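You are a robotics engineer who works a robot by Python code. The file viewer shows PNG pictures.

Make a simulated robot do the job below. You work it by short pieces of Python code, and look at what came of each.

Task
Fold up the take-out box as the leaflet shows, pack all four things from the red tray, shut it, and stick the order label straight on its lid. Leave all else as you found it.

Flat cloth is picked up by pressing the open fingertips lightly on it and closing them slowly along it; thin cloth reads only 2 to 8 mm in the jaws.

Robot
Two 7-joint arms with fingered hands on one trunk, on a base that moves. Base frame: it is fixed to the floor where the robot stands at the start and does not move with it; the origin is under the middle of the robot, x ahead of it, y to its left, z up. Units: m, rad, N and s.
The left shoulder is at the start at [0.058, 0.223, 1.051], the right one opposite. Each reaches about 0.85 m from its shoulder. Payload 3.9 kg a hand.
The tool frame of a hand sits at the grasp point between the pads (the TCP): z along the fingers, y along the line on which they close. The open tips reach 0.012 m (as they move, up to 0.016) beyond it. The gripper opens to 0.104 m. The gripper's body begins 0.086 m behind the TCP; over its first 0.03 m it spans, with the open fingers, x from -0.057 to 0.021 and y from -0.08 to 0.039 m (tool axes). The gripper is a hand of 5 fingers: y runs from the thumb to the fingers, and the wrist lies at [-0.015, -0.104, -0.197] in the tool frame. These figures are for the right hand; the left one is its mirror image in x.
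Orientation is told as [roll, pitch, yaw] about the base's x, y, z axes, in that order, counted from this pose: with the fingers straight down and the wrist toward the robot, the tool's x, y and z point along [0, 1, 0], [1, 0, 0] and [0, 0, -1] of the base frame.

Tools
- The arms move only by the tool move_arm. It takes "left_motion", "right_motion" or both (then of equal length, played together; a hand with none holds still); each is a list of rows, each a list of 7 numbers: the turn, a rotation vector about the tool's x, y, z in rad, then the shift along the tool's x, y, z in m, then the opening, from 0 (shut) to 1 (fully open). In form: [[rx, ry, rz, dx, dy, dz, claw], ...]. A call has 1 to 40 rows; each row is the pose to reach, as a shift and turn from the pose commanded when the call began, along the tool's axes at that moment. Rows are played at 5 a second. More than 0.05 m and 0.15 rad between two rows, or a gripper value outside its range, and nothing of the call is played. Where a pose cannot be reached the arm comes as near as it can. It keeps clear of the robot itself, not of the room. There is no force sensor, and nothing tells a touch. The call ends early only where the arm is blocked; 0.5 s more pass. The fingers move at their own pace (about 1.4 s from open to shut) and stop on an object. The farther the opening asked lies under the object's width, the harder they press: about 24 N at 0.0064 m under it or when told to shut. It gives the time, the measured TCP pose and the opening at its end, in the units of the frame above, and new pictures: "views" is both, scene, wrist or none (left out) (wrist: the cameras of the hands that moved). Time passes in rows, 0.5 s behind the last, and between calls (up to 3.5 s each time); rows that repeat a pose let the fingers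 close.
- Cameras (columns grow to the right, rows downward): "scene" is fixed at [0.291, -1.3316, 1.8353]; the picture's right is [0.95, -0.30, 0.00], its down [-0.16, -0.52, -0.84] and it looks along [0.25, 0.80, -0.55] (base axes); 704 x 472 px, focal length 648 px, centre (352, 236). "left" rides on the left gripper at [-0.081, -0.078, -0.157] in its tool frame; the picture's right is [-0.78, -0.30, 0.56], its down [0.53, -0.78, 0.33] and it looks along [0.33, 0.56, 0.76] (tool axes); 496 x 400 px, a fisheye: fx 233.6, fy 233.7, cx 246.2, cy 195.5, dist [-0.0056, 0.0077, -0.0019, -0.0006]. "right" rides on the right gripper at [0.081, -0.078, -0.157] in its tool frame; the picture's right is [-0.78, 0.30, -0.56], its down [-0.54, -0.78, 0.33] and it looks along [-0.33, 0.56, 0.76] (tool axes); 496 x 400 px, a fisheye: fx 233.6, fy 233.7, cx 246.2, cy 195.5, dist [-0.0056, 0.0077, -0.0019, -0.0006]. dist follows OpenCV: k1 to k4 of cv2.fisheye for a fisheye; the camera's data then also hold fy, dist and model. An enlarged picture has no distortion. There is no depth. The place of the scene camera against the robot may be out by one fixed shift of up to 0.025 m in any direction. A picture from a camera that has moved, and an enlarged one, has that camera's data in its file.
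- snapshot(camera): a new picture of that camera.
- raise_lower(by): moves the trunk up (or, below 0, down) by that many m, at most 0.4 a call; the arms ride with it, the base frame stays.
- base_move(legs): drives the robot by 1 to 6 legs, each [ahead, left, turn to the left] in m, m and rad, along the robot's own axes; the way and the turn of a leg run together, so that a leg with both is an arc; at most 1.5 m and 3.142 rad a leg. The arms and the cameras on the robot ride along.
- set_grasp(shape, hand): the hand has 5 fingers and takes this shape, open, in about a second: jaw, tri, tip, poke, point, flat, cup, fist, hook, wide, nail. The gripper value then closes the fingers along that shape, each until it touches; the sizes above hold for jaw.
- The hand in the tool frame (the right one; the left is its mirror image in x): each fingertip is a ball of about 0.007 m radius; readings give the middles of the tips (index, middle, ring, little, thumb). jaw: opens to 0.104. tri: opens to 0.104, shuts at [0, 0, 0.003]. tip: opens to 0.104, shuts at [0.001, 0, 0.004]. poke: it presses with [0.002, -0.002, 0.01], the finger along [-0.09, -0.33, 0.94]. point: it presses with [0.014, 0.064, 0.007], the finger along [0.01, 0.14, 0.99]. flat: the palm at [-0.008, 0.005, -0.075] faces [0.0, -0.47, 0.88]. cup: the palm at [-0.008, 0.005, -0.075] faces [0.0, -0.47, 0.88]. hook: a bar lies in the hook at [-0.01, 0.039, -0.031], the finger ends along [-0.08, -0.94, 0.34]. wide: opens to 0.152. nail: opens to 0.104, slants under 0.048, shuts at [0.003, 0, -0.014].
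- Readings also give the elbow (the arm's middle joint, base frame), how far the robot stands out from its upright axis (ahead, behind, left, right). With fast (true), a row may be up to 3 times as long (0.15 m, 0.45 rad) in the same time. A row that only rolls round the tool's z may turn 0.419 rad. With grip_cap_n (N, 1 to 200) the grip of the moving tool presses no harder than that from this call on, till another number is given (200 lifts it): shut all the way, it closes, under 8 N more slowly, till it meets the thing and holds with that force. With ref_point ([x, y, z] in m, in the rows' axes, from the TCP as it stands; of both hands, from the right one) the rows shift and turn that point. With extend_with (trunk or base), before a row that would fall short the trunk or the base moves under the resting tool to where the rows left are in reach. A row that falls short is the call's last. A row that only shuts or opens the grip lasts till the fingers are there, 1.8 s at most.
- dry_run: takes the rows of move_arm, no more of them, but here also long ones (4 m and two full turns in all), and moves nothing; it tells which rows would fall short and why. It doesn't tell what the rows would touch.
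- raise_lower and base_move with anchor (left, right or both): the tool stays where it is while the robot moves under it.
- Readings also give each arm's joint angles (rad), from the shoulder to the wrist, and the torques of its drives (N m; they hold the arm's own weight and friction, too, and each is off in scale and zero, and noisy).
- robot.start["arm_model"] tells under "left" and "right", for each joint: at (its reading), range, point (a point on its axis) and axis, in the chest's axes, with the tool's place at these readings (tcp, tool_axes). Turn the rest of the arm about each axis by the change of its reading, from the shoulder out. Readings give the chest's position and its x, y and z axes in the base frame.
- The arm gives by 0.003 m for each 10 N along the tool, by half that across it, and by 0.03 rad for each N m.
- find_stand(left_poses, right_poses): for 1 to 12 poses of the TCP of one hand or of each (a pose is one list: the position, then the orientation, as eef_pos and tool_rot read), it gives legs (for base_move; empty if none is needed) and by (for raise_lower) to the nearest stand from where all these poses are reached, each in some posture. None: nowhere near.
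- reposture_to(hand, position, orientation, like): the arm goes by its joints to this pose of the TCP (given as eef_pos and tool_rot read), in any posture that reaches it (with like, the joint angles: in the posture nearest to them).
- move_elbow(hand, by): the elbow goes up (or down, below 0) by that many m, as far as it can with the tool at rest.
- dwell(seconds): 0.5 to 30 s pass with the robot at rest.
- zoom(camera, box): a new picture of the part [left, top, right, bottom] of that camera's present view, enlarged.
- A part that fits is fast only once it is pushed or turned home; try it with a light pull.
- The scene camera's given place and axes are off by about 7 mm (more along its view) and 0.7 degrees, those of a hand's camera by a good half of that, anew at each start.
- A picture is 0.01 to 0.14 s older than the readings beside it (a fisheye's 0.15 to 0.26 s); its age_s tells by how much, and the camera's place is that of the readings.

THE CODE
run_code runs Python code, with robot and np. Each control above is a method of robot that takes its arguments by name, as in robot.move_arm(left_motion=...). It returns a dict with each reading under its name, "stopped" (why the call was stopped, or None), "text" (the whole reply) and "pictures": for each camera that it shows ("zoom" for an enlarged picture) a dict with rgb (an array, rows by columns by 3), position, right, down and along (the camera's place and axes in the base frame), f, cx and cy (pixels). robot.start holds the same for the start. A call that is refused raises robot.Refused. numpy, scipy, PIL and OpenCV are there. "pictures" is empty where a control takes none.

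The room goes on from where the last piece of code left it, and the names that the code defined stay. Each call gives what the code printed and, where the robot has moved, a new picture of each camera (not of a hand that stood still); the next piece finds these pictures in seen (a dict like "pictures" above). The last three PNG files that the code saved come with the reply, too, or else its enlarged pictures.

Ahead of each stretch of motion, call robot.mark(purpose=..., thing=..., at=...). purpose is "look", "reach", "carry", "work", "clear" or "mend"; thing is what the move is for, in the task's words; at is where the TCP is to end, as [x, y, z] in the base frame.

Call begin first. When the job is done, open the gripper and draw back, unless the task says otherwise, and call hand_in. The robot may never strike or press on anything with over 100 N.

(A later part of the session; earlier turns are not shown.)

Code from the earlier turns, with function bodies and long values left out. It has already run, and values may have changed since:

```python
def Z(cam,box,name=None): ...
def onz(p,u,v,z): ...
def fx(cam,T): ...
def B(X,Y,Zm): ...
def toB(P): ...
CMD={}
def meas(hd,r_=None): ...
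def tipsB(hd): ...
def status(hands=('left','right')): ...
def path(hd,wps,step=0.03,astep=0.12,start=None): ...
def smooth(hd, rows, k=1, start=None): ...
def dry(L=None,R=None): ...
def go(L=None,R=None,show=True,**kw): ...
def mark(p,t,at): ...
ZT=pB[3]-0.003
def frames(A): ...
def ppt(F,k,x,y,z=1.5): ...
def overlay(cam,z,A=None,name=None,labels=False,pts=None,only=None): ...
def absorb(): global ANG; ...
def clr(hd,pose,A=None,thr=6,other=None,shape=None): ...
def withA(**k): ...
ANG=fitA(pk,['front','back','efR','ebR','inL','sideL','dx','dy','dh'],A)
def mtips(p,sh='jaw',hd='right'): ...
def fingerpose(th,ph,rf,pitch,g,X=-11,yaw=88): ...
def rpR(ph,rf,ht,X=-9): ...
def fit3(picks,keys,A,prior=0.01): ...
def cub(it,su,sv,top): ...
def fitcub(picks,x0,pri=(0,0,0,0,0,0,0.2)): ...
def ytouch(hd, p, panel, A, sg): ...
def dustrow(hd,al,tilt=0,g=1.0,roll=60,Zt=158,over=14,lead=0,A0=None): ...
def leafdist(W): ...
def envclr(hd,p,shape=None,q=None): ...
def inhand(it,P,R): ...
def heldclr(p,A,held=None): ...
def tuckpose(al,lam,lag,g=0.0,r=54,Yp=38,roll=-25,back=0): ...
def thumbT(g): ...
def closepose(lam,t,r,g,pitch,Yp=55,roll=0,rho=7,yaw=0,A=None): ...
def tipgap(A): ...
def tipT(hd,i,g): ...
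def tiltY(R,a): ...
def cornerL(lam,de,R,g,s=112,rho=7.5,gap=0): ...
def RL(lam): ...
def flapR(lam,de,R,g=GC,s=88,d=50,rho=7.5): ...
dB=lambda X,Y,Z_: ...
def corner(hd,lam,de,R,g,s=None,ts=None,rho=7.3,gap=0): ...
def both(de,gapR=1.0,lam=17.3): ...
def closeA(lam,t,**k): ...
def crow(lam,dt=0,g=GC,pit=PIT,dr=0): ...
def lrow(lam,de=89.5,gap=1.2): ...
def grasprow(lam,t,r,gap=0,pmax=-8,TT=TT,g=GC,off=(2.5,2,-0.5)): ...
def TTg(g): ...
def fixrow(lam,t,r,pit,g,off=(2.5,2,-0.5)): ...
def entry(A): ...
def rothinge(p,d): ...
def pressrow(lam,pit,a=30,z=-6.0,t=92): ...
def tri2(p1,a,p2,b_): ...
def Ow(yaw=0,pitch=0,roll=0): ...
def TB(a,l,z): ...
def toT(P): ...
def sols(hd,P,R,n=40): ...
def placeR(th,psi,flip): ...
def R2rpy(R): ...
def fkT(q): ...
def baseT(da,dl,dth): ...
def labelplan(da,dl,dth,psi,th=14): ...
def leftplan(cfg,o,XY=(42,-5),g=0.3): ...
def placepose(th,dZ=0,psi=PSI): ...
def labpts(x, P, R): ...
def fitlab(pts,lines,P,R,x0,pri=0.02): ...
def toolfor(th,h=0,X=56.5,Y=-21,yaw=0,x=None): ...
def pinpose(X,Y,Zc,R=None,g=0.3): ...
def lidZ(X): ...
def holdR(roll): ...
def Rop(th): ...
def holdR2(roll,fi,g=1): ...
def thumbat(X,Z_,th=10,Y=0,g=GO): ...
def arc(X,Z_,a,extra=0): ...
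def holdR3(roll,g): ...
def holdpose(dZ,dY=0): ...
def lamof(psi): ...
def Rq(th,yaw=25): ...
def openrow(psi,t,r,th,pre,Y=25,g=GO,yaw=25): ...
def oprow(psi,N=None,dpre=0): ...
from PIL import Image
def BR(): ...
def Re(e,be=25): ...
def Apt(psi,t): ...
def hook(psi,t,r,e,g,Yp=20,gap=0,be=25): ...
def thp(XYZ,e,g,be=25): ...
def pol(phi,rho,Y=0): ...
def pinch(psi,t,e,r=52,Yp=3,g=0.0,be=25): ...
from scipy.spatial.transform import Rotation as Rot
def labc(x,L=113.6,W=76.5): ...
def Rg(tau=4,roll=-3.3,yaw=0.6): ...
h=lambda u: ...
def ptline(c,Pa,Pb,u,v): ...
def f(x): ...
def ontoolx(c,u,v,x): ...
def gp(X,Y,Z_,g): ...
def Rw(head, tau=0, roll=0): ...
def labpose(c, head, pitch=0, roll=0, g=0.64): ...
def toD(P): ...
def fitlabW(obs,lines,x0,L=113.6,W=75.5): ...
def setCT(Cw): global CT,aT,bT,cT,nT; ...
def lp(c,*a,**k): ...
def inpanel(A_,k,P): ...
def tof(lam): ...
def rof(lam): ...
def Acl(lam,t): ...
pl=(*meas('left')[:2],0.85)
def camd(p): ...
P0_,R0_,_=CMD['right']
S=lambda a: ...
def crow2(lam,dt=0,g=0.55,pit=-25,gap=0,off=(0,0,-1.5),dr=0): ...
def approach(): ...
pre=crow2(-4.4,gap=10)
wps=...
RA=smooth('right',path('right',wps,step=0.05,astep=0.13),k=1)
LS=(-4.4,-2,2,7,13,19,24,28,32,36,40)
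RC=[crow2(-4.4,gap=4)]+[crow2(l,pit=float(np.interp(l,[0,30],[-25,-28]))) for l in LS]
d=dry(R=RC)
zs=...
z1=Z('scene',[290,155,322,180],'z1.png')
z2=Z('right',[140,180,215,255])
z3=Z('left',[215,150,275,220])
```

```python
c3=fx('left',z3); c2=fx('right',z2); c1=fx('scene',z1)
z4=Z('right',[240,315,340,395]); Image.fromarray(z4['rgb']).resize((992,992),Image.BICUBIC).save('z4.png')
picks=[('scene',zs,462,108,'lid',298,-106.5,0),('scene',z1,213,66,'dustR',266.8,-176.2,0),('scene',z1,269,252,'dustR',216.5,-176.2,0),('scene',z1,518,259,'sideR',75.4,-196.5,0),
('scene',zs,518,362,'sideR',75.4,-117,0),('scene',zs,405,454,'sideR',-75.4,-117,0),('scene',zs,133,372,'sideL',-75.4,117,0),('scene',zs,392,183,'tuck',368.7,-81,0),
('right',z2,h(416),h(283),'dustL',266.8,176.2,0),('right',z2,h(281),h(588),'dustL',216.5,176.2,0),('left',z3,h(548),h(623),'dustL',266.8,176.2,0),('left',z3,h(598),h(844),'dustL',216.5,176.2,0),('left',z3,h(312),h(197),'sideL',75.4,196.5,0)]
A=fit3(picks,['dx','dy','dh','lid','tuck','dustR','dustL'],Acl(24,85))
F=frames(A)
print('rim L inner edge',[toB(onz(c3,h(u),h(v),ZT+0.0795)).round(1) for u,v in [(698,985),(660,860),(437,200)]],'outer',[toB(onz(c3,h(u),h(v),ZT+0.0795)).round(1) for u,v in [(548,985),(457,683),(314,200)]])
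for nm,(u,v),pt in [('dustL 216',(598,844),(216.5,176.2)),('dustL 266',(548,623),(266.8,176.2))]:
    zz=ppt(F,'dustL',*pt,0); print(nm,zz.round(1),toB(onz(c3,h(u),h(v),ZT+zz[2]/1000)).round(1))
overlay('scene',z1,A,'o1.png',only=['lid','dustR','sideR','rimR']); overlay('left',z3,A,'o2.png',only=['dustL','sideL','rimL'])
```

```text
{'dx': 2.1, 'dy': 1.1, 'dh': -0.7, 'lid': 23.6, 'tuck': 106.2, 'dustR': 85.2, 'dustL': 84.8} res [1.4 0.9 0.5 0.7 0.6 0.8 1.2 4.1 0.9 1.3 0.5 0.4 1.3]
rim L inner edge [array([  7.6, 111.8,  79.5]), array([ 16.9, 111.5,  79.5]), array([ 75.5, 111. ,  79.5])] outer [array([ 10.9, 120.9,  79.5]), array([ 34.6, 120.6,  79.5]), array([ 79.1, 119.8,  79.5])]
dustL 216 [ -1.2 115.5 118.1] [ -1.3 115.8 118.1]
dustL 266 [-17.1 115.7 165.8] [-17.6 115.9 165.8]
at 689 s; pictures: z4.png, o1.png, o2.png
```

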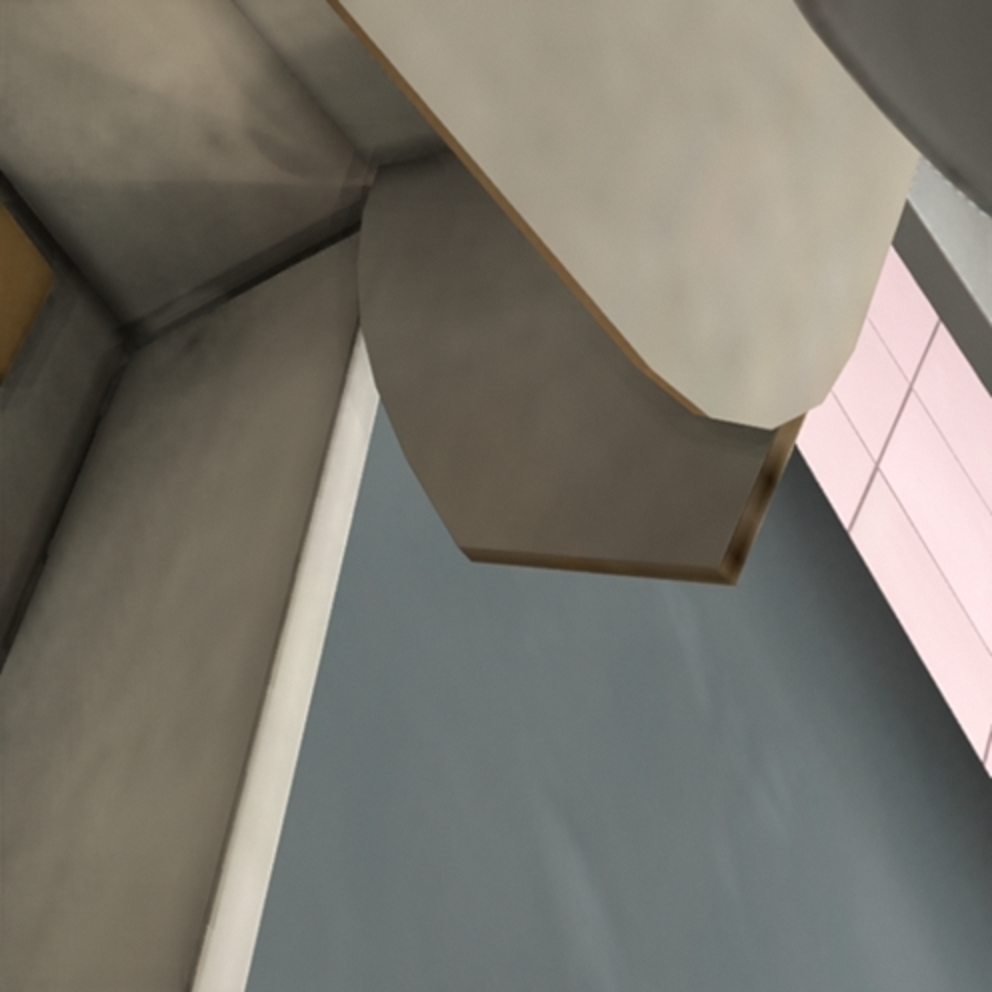

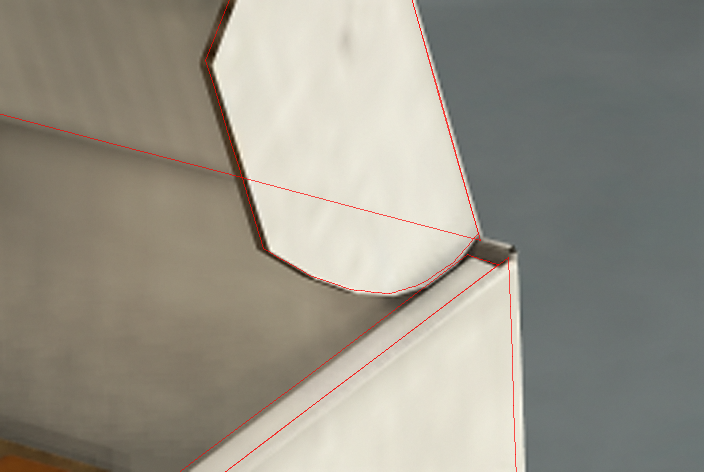

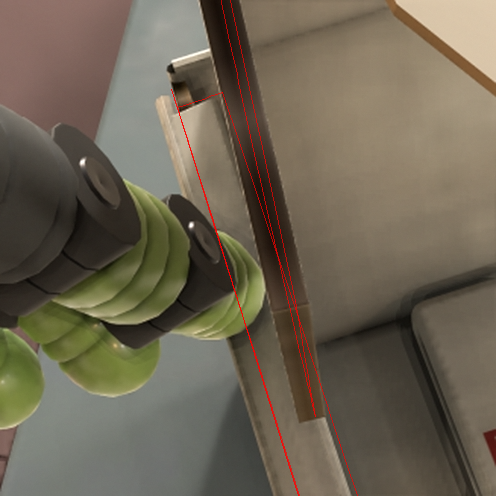

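```python
ANG.update(A); ANG['lid']=0; ANG['tuck']=76; absorb(); status()
Pl,Rl,gl=CMD['left']; tpl=tipsB('left')
Rz_=Rot.from_euler('z',-3.5,degrees=True).as_matrix()
piv=B(*tpl[0]); Pl2=piv+Rz_@(Pl-piv)+dB(0,-3.4,0); Rl2=Rz_@Rl
Lsh=[(Pl+dB(0,0,6),Rl,gl),(Pl+dB(0,0,12),Rl,gl),((Pl+Pl2)/2+dB(0,0,13),Rot.from_euler('z',-1.75,degrees=True).as_matrix()@Rl,gl),(Pl2+dB(0,0,13),Rl2,gl),(Pl2+dB(0,0,9),Rl2,gl),(Pl2+dB(0,0,4),Rl2,gl),(Pl2,Rl2,gl)]
def ixT(g): return np.array([0.0087,0.007+0.052*g,0.004])
def fpush(de,lam=0,s=92,d=54,gap=0,g=0.1,R=None):
    A_=withA(lid=lam,dustR=de); R=Rq(35,45) if R is None else R
    c=ppt(frames(A_),'dustR',152.7+s,-(106.5+d),-7.5-gap); return (B(*c)-R@ixT(g),R,g)
for de in (85,100,112,125):
    p=fpush(de); print(de,toB(p[0]).round(0),clr('right',p,withA(dustR=de),thr=14))
Pr,Rr,_=CMD['right']; pre=fpush(85,gap=16)
wps=[(Pr+dB(-6,0,12),Rr,0.55,0.012),(Pr+dB(0,0,45),Rr,0.55,0.018),(Pr+dB(0,-25,85),Rq(58,33),0.5,0.025),(B(-15,-100,270),Rq(45,40),0.3,0.04),(pre[0]+dB(-15,-18,22),Rq(37,44),0.12,0.04),pre+(0.018,)]
RA=smooth('right',path('right',wps,step=0.04,astep=0.12),k=1); print(len(RA))
for p in RA: print(toB(p[0]).round(0),[clr('right',p,withA(lid=l,tuck=t),thr=8) for l,t in [(0,76),(10,80)]])
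RP=[fpush(de) for de in (85,95,105,115,125)]
LA=[CMD['left']]*(len(RA)-len(Lsh)-1)+Lsh+[Lsh[-1]]
d=dry(L=LA+[LA[-1]]*5,R=RA+RP)
```

```text
t 688.9 stopped None
left tcp [-11.9 124.1  91.8] err [ 1.3 -0.4 10.8] rot err [-0.9 -0.4 -0.3] w 0.0903 q [ 1.86  1.07 -1.69  1.99  1.06 -0.99  1.57]
   index [ 35.  118.9  87.7] middle [ 34.9 134.9  81.6] thumb [-59.9 115.2  91.5] tq [5.25, -2.16, 0.67, 0.83, 0.17, -0.7, -0.35]
right tcp [-19.8  42.6 202. ] err [-1.5 -1.7  6.7] rot err [ 0.3 -0.3  0.3] w 0.0589 q [ 2.57  0.   -2.44  1.66 -0.12 -0.21  2.74]
   index [  4.1  66.6 215.1] middle [ 14.   52.1 216.2] thumb [-46.6  26.4 181.2] tq [10.56, 3.38, 2.07, -4.04, -0.17, 0.05, -0.07]
85 [  36. -134.  168.] {'dustR': 'index_tip 1, index 7'}
100 [  34. -119.  168.] {'dustR': 'index_tip 1, index 9, middle_tip 10'}
112 [  35. -108.  168.] {'dustR': 'index_tip 0, middle_tip 7, index 10'}
125 [ 39. -96. 168.] {'dustR': 'index_tip -0, middle_tip 2, ring_tip 8'}
14
[-21.  44. 201.] [{'tuck': 'little 4, little_tip 4, ring 5'}, {'tuck': 'middle -9, ring_tip -7, index -7'}]
[-23.  44. 210.] [{'tuck': 'little_tip 0, ring 3, little 4'}, {'tuck': 'index_tip -9, middle_tip -9, ring_tip -8'}]
[-21.  44. 224.] [{'tuck': 'ring_tip -1, little_tip -1, ring 3'}, {'tuck': 'index_tip -3, middle_tip -2, ring_tip 2'}]
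[-19.  41. 241.] [{'tuck': 'ring_tip 2, middle_tip 4'}, {}]
[-18.  32. 260.] [{}, {}]
[-18.  12. 274.] [{}, {}]
[-17. -20. 277.] [{}, {}]
[-16. -60. 273.] [{}, {}]
[-12. -96. 264.] [{}, {}]
[  -3. -123.  243.] [{}, {}]
[  10. -145.  217.] [{}, {}]
[  21. -160.  194.] [{}, {}]
[  29. -159.  179.] [{}, {}]
[  37. -150.  168.] [{}, {}]
every row is in reach
left fingertips at the last pose, as now bent (base frame): [[0.555, 0.652, 0.867], [0.545, 0.664, 0.862], [0.536, 0.679, 0.858], [0.522, 0.694, 0.866], [0.485, 0.588, 0.87]]
right fingertips at the last pose, as now bent (base frame): [[0.696, 0.524, 0.986], [0.712, 0.524, 0.987], [0.728, 0.451, 0.985], [0.74, 0.445, 0.988], [0.704, 0.482, 0.927]]
at 689 s; pictures: scene
```

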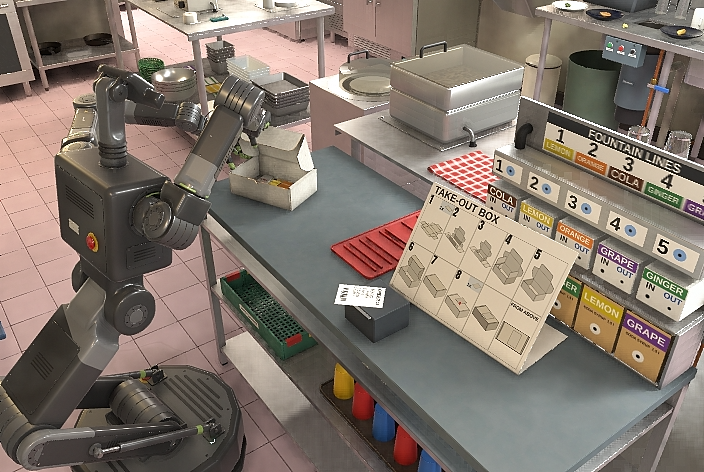

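```python
mark('mend','take-out box dust flap',RA[-1][0]); go(L=LA,R=RA)
A=withA(lid=2,tuck=78,dustR=85,dustL=85)
zs=Z('scene',[225,100,335,215],'zs.png'); overlay('scene',zs,A,'o1.png',only=['tuck','lid','dustR','dustL','front','sideR'])
zl=Z('left',[190,20,440,280],'zl.png'); overlay('left',zl,A,'o2.png',only=['tuck','lid','dustR','dustL','front','sideL'])
```

```text
t 693.2 stopped None
left tcp [ -9.1 125.7  86.7] err [3.7 1.7 5.7] rot err [ 0.5 -1.2  0.3] w 0.0871 q [ 1.83  1.08 -1.68  1.98  1.05 -0.95  1.51]
   index [ 45.3 118.5  85.6] middle [ 42.3 133.2  79. ] thumb [-59.9 126.1  83. ] tq [5.83, -2.92, 2.19, 1.78, 1.03, 0.03, -0.05]
right tcp [  37.3 -149.9  170.4] err [ 0.3 -0.4  2.2] rot err [-0.2  0.   0.4] w 0.0098 q [ 1.49  0.63 -1.32  1.28 -0.22  0.44  1.58]
   index [  38.7 -137.1  177.9] middle [  50.5 -148.9  177.8] thumb [  33.4 -153.9  157.3] tq [17.67, 1.95, 7.72, 1.04, 0.46, 0.1, 0.05]
at 693 s; pictures: scene, right, left, o1.png, zl.png, o2.png
```

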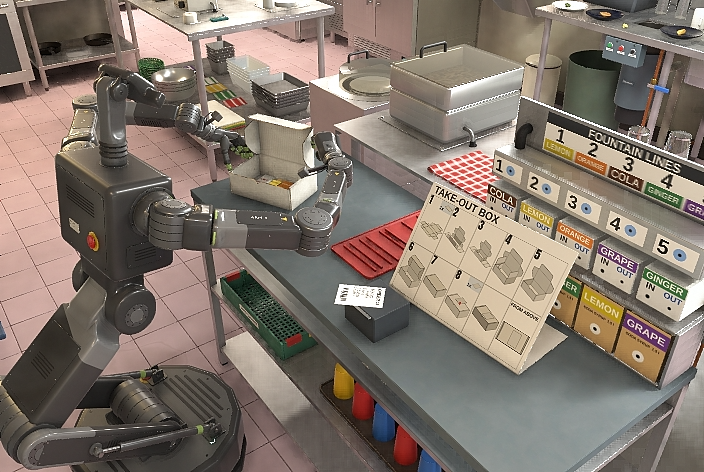

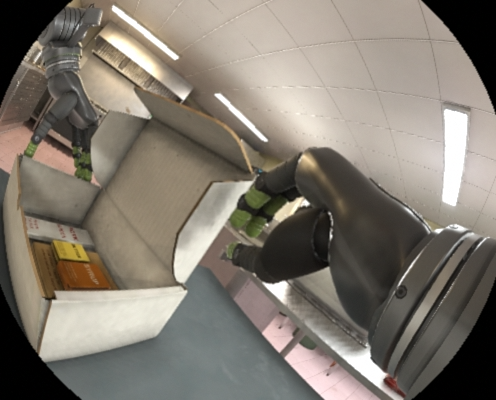

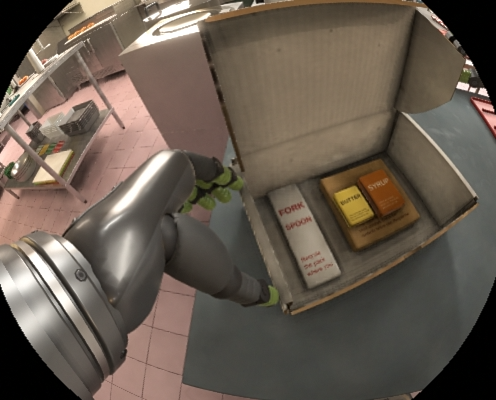

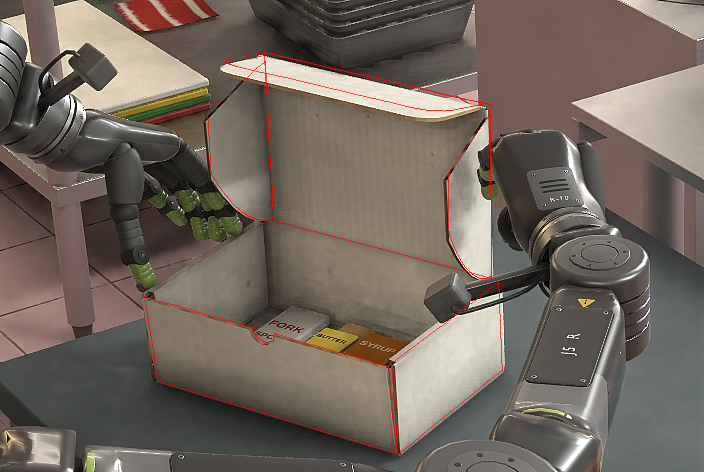

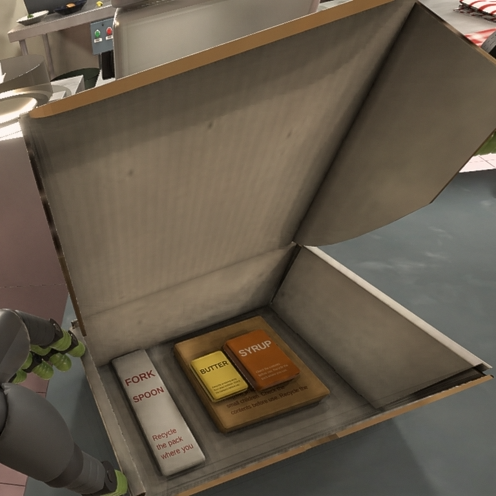

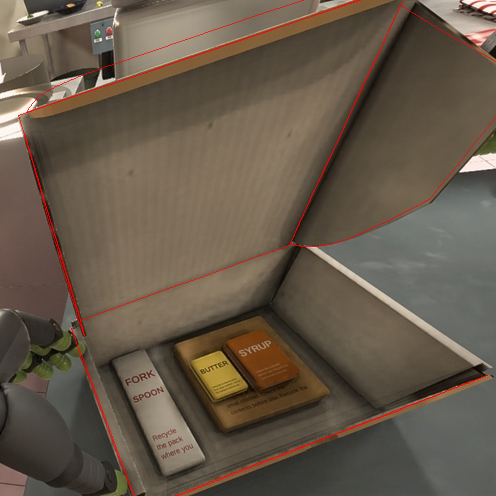

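```python
ANG['lid']=3; ANG['tuck']=85
Pl,Rl,gl=CMD['left']
def fp(de,gap=0): 
    p=fpush(de,lam=3,s=76,d=55,gap=gap); return (p[0]+dB(0,0,-2),p[1],p[2])
RP=[fp(85,7),fp(88),fp(97),fp(107),fp(117),fp(126),fp(127),fp(127),fp(127),fp(115),fp(100),fp(86,4),fp(84,14)]
LP=[(Pl+dB(0,0,-2),Rl,gl)]+[(Pl+dB(0,0,-4),Rl,gl)]*(len(RP)-1)
print(clr('right',fp(127),withA(dustR=127),thr=10))
d=dry(L=LP,R=RP)
if d.startswith('every'):
    mark('mend','take-out box dust flap',RP[-1][0]); go(L=LP,R=RP)
    A=withA(dustR=90,dustL=85)
    zs=Z('scene',[225,100,335,215],'zs.png'); overlay('scene',zs,A,'o1.png',only=['tuck','lid','dustR','dustL','front','sideR'])
    zr=Z('right',[60,60,300,300]); overlay('right',zr,A,'o2.png',only=['tuck','lid','dustR','dustL','sideR'])
```

```text
{'dustR': 'index_tip -1, middle_tip 2, ring_tip 7'}
every row is in reach
left fingertips at the last pose, as now bent (base frame): [[0.56, 0.657, 0.865], [0.547, 0.666, 0.858], [0.536, 0.679, 0.854], [0.522, 0.694, 0.862], [0.478, 0.591, 0.864]]
right fingertips at the last pose, as now bent (base frame): [[0.726, 0.467, 0.947], [0.743, 0.467, 0.947], [0.758, 0.407, 0.966], [0.769, 0.401, 0.968], [0.734, 0.452, 0.927]]
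t 696.3 stopped None
left tcp [ -7.7 124.4  85.7] err [5.1 0.4 8.7] rot err [ 0.8 -1.7  0.2] w 0.0853 q [ 1.83  1.09 -1.68  1.98  1.03 -0.93  1.51]
   index [ 44.3 117.4  85.9] middle [ 43.7 131.9  78.5] thumb [-59.7 123.4  83. ] tq [4.15, -3.56, 0.22, 2.1, 2.23, -0.51, -0.08]
right tcp [  32.  -147.7  149.5] err [1.3 0.9 1.7] rot err [-0.1  0.1  0.5] w 0.0104 q [ 1.43  0.64 -1.3   1.3  -0.21  0.44  1.53]
   index [  32.7 -134.2  157.9] middle [  45.2 -146.6  156.9] thumb [  28.1 -151.6  136.4] tq [17.54, 2.3, 7.57, 1.49, 0.32, 0.02, 0.1]
at 696 s; pictures: scene, right, zs.png, o1.png, o2.png
```

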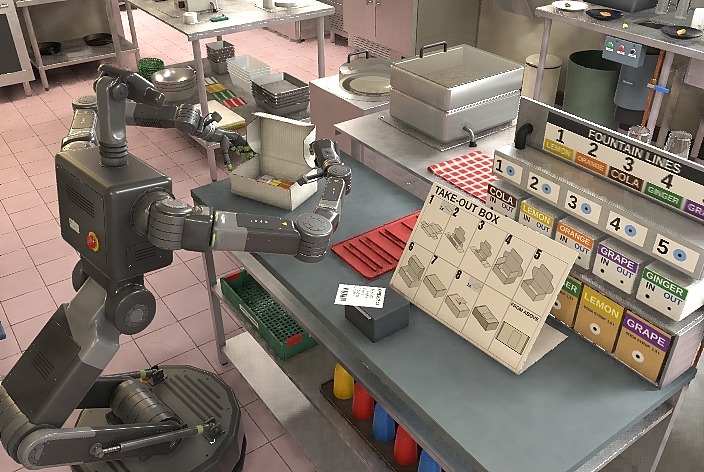

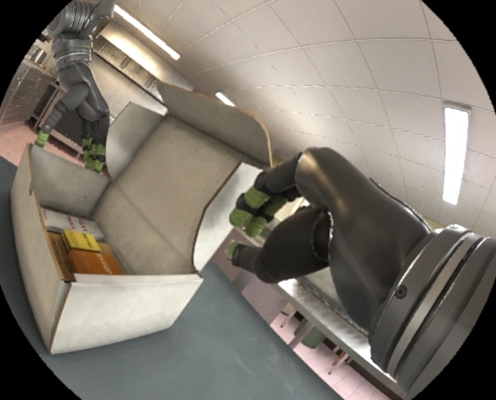

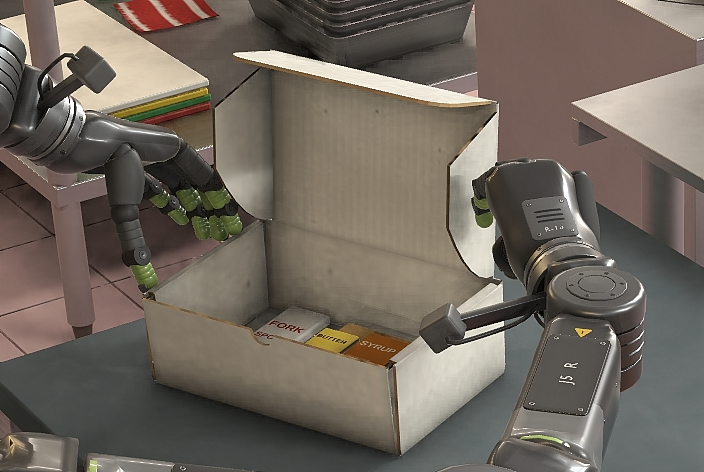

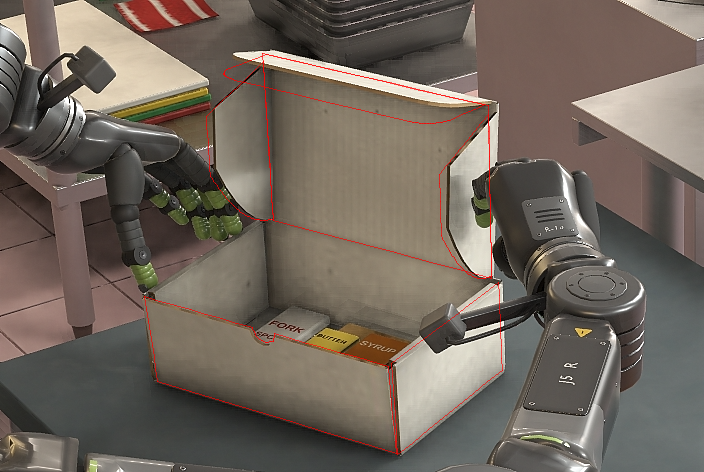

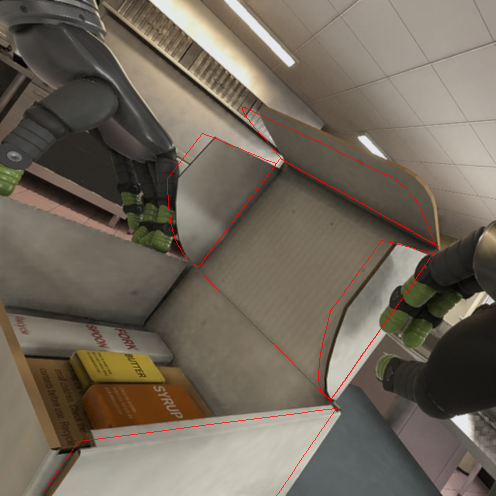

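```python
zl=Z('left',[380,0,496,130],'zl.png')
picks=[('scene',zs,498,103,'lid',298,-106.5,0),('scene',zs,450,166,'dustR',266.8,-176.2,0),('scene',zs,448,228,'dustR',216.5,-176.2,0),('scene',zs,217,104,'dustL',266.8,176.2,0),('scene',zs,234,55,'tuck',368.7,81,0),
('scene',zs,502,283,'sideR',75.4,-196.5,0),('scene',zs,505,372,'sideR',75.4,-117,0),('scene',zs,399,455,'sideR',-75.4,-117,0),('scene',zs,156,381,'sideL',-75.4,117,0),
('right',zr,398,243,'dustR',266.8,-176.2,0),('right',zr,346,312,'dustR',216.5,-176.2,0),('right',zr,440,248,'lid',298,-106.5,0),('right',zr,214,137,'dustL',266.8,176.2,0),('right',zr,178,178,'dustL',216.5,176.2,0),('right',zr,284,160,'lid',298,106.5,0),('right',zr,412,170,'tuck',368.7,-81,0),('right',zr,265,106,'tuck',368.7,81,0),('right',zr,341,407,'sideR',75.4,-196.5,0)]
A=fit3(picks,['dx','dy','dh','lid','tuck','dustR','dustL'],withA(lid=0,tuck=78,dustR=88))
overlay('scene',zs,A,'o1.png',only=['tuck','lid','dustR','dustL','front','sideR']); overlay('right',zr,A,'o2.png',only=['tuck','lid','dustR','dustL','sideR']); overlay('left',zl,A,'o3.png',only=['tuck','lid','dustR','sideR'])
```

```text
{'dx': 0.4, 'dy': -0.2, 'dh': 0.8, 'lid': -0.6, 'tuck': 77.6, 'dustR': 88.0, 'dustL': 91.3} res [2.4 0.4 1.6 5.6 6.7 1.5 2.1 2.5 2.1 1.5 1.2 3.6 1.1 1.7 5.8 4.3 1.6 2.9]
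at 696 s; pictures: o1.png, o2.png, o3.png
```

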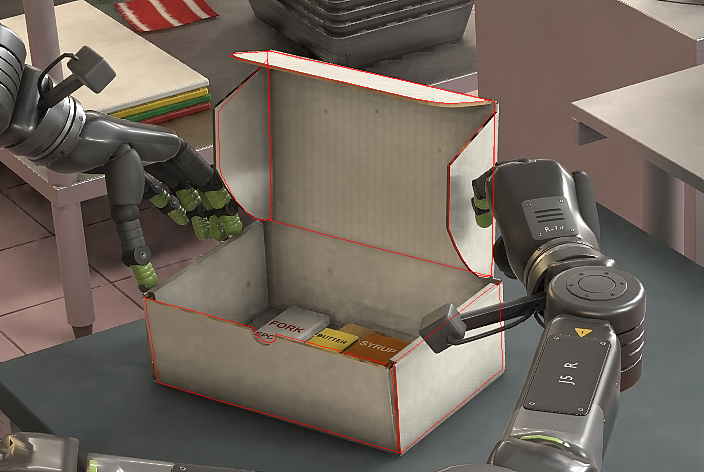

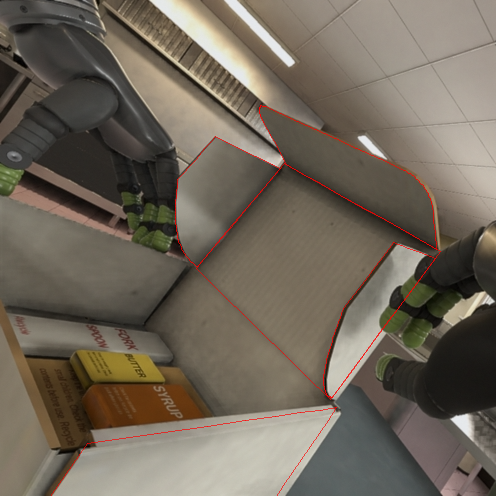

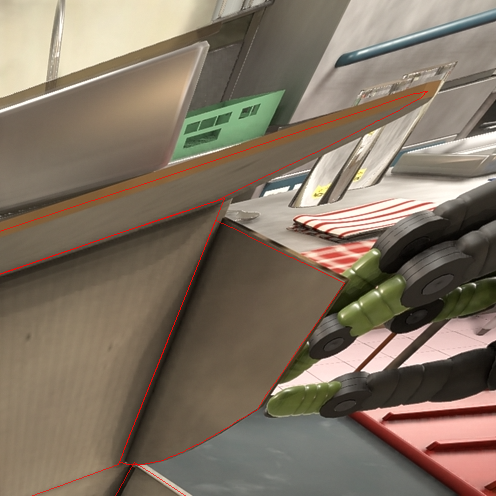

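```python
ANG.update(A); absorb()
def fp(de,lam,gap=0): 
    p=fpush(de,lam=lam,s=78,d=54,gap=gap); return (p[0]+dB(0,0,-2),p[1],p[2])
seq=[(88,-0.6,2),(100,-1,0),(112,-2,0),(123,-4,0),(132,-6,0),(138,-7,0),(138,-7,0),(138,-7,0),(126,-5,0),(110,-2,0),(95,-1,5),(88,-1,18)]
RP=[fp(*a) for a in seq]
for a,p in zip(seq,RP): print(a,toB(p[0]).round(0),clr('right',p,withA(dustR=a[0],lid=a[1]),thr=6))
d=dry(R=RP)
if d.startswith('every'):
    mark('mend','take-out box dust flap',RP[-1][0]); go(R=RP)
    A=withA(dustR=95)
    zs=Z('scene',[225,100,335,215],'zs.png'); overlay('scene',zs,A,'o1.png',only=['tuck','lid','dustR','dustL','front','sideR'])
    zr=Z('right',[60,60,300,300]); overlay('right',zr,A,'o2.png',only=['tuck','lid','dustR','dustL','sideR'])
```

```text
(88, -0.6, 2) [  35. -133.  153.] {'dustR': 'index_tip 3'}
(100, -1, 0) [  34. -119.  153.] {'dustR': 'index_tip 1'}
(112, -2, 0) [  37. -108.  154.] {'dustR': 'index_tip 0'}
(123, -4, 0) [ 43. -98. 155.] {'dustR': 'index_tip -1, middle_tip 3'}
(132, -6, 0) [ 50. -90. 155.] {'dustR': 'index_tip -1, middle_tip -0, ring_tip 4'}
(138, -7, 0) [ 55. -86. 155.] {'dustR': 'middle_tip -2, index_tip -1, ring_tip 0'}
(138, -7, 0) [ 55. -86. 155.] {'dustR': 'middle_tip -2, index_tip -1, ring_tip 0'}
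(138, -7, 0) [ 55. -86. 155.] {'dustR': 'middle_tip -2, index_tip -1, ring_tip 0'}
(126, -5, 0) [ 46. -95. 155.] {'dustR': 'index_tip -1, middle_tip 2'}
(110, -2, 0) [  36. -110.  154.] {'dustR': 'index_tip 0'}
(95, -1, 5) [  34. -129.  153.] {'dustR': 'index_tip 6'}
(88, -1, 18) [  36. -149.  153.] {}
every row is in reach
right fingertips at the last pose, as now bent (base frame): [[0.731, 0.473, 0.952], [0.749, 0.472, 0.952], [0.764, 0.412, 0.971], [0.775, 0.407, 0.974], [0.74, 0.457, 0.932]]
t 699.4 stopped None
right tcp [  35.9 -149.   155.4] err [ 0.1 -0.2  2.3] rot err [-0.1  0.   0.2] w 0.0092 q [ 1.46  0.61 -1.31  1.25 -0.2   0.46  1.54]
   index [  36.6 -135.5  163.8] middle [  49.1 -148.1  162.8] thumb [  32.  -153.   142.3] tq [17.14, 2.3, 8.03, 1.44, 0.47, 0.03, 0.04]
at 699 s; pictures: scene, right, zs.png, o1.png, o2.png
```

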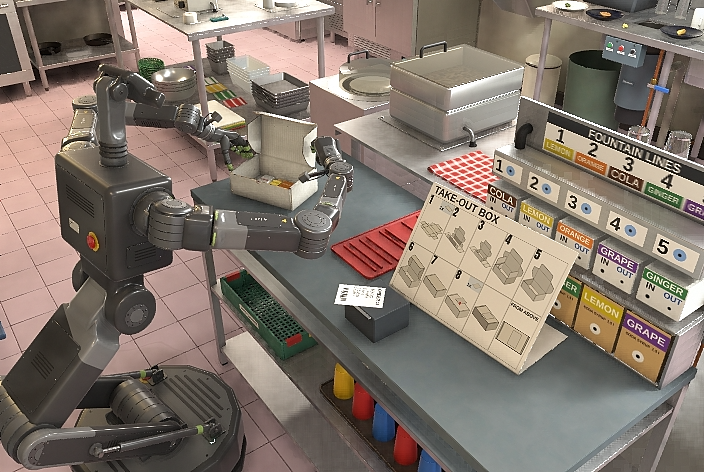

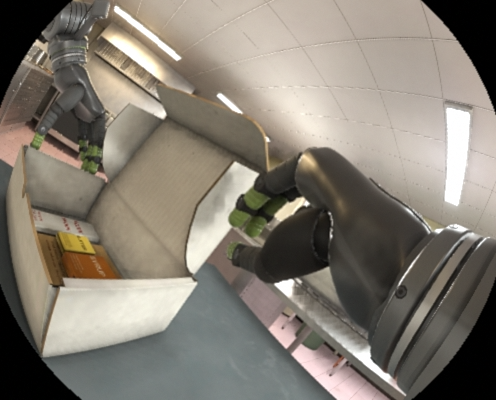

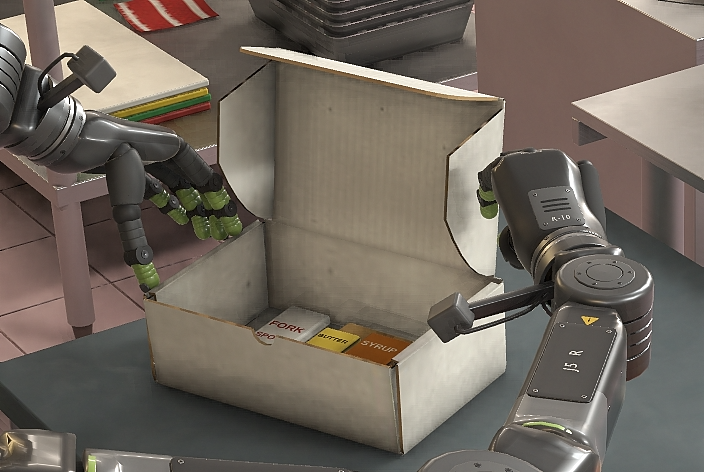

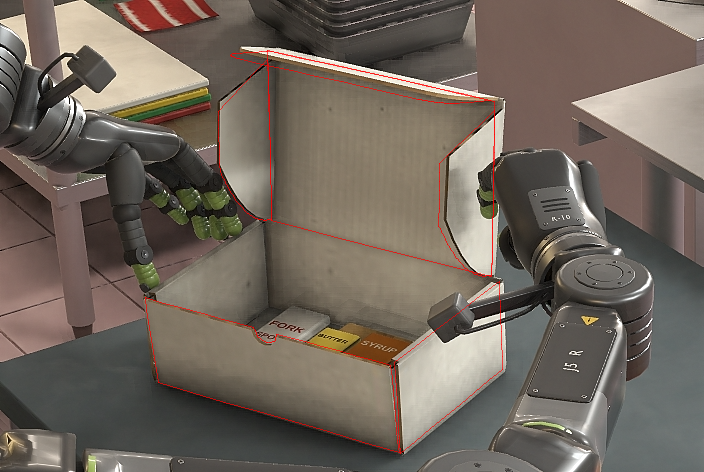

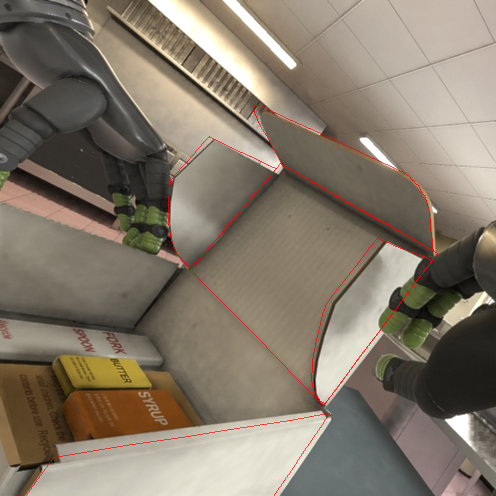

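```python
picks=[('scene',zs,504,99,'lid',298,-106.5,0),('scene',zs,449,157,'dustR',266.8,-176.2,0),('scene',zs,446,218,'dustR',216.5,-176.2,0),('scene',zs,220,100,'dustL',266.8,176.2,0),('scene',zs,241,50,'tuck',368.7,81,0),
('scene',zs,504,283,'sideR',75.4,-196.5,0),('scene',zs,506,371,'sideR',75.4,-117,0),('scene',zs,403,454,'sideR',-75.4,-117,0),('scene',zs,156,382,'sideL',-75.4,117,0),
('right',zr,385,241,'dustR',266.8,-176.2,0),('right',zr,331,306,'dustR',216.5,-176.2,0),('right',zr,436,256,'lid',298,-106.5,0),('right',zr,213,139,'dustL',266.8,176.2,0),('right',zr,174,179,'dustL',216.5,176.2,0),('right',zr,283,168,'lid',298,106.5,0),('right',zr,411,174,'tuck',368.7,-81,0),('right',zr,263,108,'tuck',368.7,81,0),('right',zr,331,415,'sideR',75.4,-196.5,0)]
A=fit3(picks,['dx','dy','dh','lid','tuck','dustR','dustL'],withA(lid=-2,tuck=75,dustR=93))
ANG.update(A); absorb(); status(('left',))
z3=Z('left',[205,120,275,220]); Image.fromarray(z3['rgb']).resize((992,992),Image.BICUBIC).save('z3.png'); overlay('left',z3,ANG,'o2.png',only=['dustL','sideL','rimL','lid'])
```

```text
{'dx': 0.6, 'dy': -0.4, 'dh': 0.5, 'lid': -2.8, 'tuck': 77.0, 'dustR': 94.2, 'dustL': 91.3} res [3.2 2.4 3.2 5.3 4.7 2.7 2.2 1.2 1.5 0.7 1.9 2.7 2.  0.1 1.1 2.9 5.1 0.9]
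t 699.4 stopped None
left tcp [ -5.6 125.   86. ] err [5.3 0.2 9. ] rot err [ 0.8 -1.8  0.3] w 0.0883 q [ 1.83  1.09 -1.68  1.99  1.03 -0.94  1.52]
   index [ 45.4 116.9  86. ] middle [ 45.9 131.4  78.9] thumb [-57.6 124.4  82.7] tq [3.9, -4.13, -0.01, 2.34, 2.21, -0.52, -0.11]
at 699 s; pictures: z3.png, o2.png
```

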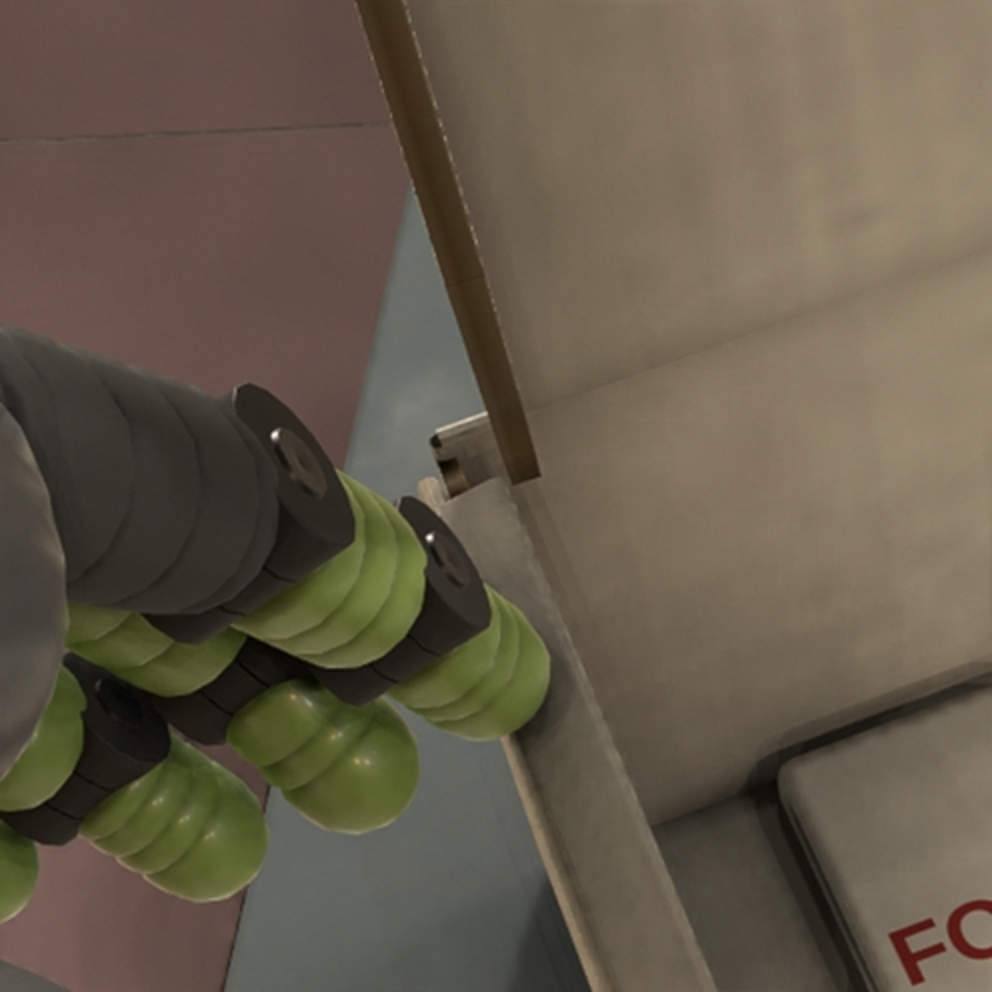

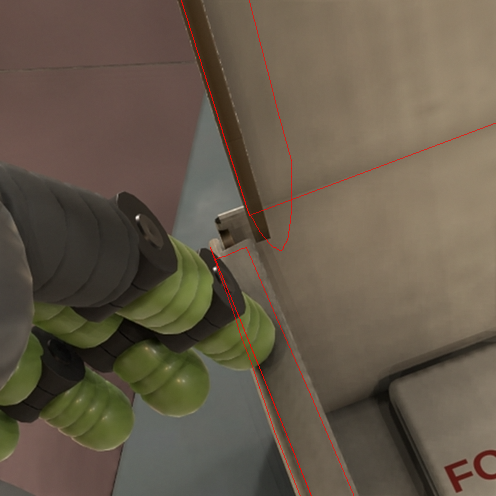

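```python
c3=fx('left',z3); print('cam',toB(np.array(c3['position'])).round(1))
print('rim inner',[toB(onz(c3,h(u),h(v),ZT+0.0795)).round(1) for u,v in [(712,985),(600,720),(503,482)]],'outer',[toB(onz(c3,h(u),h(v),ZT+0.0795)).round(1) for u,v in [(597,985),(503,742)]])
print('flap root outer',toB(onz(c3,h(513),h(484),ZT+0.088)).round(1),'inner',toB(onz(c3,h(540),h(477),ZT+0.088)).round(1))
F=frames(dict(ANG,dustL=85)); zz=ppt(F,'dustL',216.5,176.2,0); print(zz.round(1),toB(onz(c3,h(446),h(286),ZT+zz[2]/1000)).round(1))
print('index inner',[toB(onz(c3,h(u),h(v),ZT+z/1000)).round(1) for u,v,z in [(550,668,87),(515,603,93),(488,590,100),(424,560,108)]])
```

```text
cam [-85.9 123.1 261.2]
rim inner [array([  8.5, 109.2,  79.5]), array([ 40.5, 108.9,  79.5]), array([ 74.4, 108.3,  79.5])] outer [array([ 12.9, 119. ,  79.5]), array([ 42.3, 118.7,  79.5])]
flap root outer [ 66.1 108.1  88. ] inner [ 65.7 105.3  88. ]
[ 21.4 114.1 152.3] [ 28.8 112.4 152.3]
index inner [array([ 43.2, 112. ,  87. ]), array([ 47.5, 113. ,  93. ]), array([ 44.5, 115.2, 100. ]), array([ 43.9, 119.9, 108. ])]
at 699 s; pictures: none, as the robot has not moved
```

```python
ANG['dustL']=85.5; ANG['tuck']=76
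SL=np.array([-2.8,0,5,12,20,30,40,50,58,65,70,75]); ST=np.array([76,79,83,87,90,93,95,98,100.5,102,102,100])
def rof(lam): return 52-7*np.radians(lam+tof(lam)-73.2)
def Acl(lam,t): return withA(lid=lam,tuck=t,dustL=86 if lam<24 else 89,dustR=92)
Pl,Rl,gl=CMD['left']; Pl2=Pl+dB(0,-6.5,2)
Lsh=[(Pl+dB(0,0,5),Rl,gl),(Pl+dB(0,0,11),Rl,gl),(Pl+dB(0,-2,16),Rl,gl),(Pl2+dB(0,-1,15),Rl,gl),(Pl2+dB(0,-1,14),Rl,gl),(Pl2+dB(0,-0.5,10),Rl,gl),(Pl2+dB(0,0,6),Rl,gl),(Pl2+dB(0,0,3),Rl,gl),(Pl2,Rl,gl)]
pre=crow2(-2.8,gap=10)
wps=[(B(15,-160,205),Rq(40,43),0.2,0.035),(B(0,-115,285),Rq(52,38),0.42,0.045),(B(40,-10,312),Rq(62,32),0.55,0.045),(pre[0]+dB(-5,-4,20),pre[1],0.55,0.035),pre+(0.011,)]
RA=smooth('right',path('right',wps,step=0.045,astep=0.12),k=1); print(len(RA))
pl=(*meas('left')[:2],0.85)
for p in RA: print(toB(p[0]).round(0),clr('right',p,ANG,thr=14,other=pl),camd(p))
LA=Lsh+[Lsh[-1]]*(len(RA)-len(Lsh))
RC=[crow2(l,pit=float(np.interp(l,[0,30],[-25,-28]))) for l in (-2.8,0,5,12,19,26,33,40,47,54,60,66,72)]
d=dry(L=LA+[LA[-1]]*len(RC),R=RA+RC)
if d.startswith('every'):
    mark('mend','take-out box lid',RA[-1][0]); go(L=LA,R=RA)
    z3=Z('left',[205,120,275,220]); Image.fromarray(z3['rgb']).resize((992,992),Image.BICUBIC).save('z3.png')
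    zs=Z('scene',[225,90,345,215],'zs.png'); overlay('scene',zs,ANG,'o1.png',only=['tuck','lid','dustR','front','sideR'])
```

```text
12
[  24. -154.  179.] {} (347, 445)
[  16. -155.  205.] {} (342, 440)
[  10. -145.  232.] {} (328, 426)
[   5. -130.  258.] {} (312, 408)
[   5. -110.  281.] {} (294, 388)
[ 13. -80. 294.] {} (265, 356)
[ 27. -45. 303.] {} (234, 321)
[ 42. -12. 308.] {} (208, 291)
[ 61.  16. 304.] {} (185, 263)
[ 78.  36. 296.] {} (167, 243)
[ 85.  44. 287.] {} (155, 232)
[ 88.  46. 277.] {'tuck': 'thumb_tip 8'} (146, 225)
every row is in reach
left fingertips at the last pose, as now bent (base frame): [[0.562, 0.65, 0.867], [0.552, 0.661, 0.86], [0.54, 0.675, 0.856], [0.527, 0.689, 0.864], [0.483, 0.584, 0.867]]
right fingertips at the last pose, as now bent (base frame): [[0.542, 0.559, 0.911], [0.56, 0.555, 0.911], [0.564, 0.507, 0.955], [0.574, 0.501, 0.96], [0.545, 0.535, 0.9]]
t 702.2 stopped None
left tcp [ -8.2 116.   88.6] err [ 2.7 -2.3  9.6] rot err [ 0.7 -1.8 -0.5] w 0.0893 q [ 1.84  1.06 -1.68  1.98  1.03 -0.94  1.52]
   index [ 42.2 107.2  87.7] middle [ 43.4 121.7  81.4] thumb [-60.2 116.1  85.3] tq [4.31, -1.41, -0.04, -0.85, 0.4, -1.33, 0.01]
right tcp [ 87.6  46.3 277.5] err [-0.4  0.2  0.7] rot err [-0.   0.1  0.6] w 0.0554 q [ 2.34 -0.12 -2.28  0.9  -0.41  0.39  2.89]
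   index [112.   69.4 288.9] middle [121.5  57.2 289.3] thumb [ 60.2  29.9 259.3] tq [17.13, 5.19, 4.25, -6.58, 0.1, -1.0, 0.06]
at 702 s; pictures: scene, right, left, z3.png, zs.png, o1.png
```

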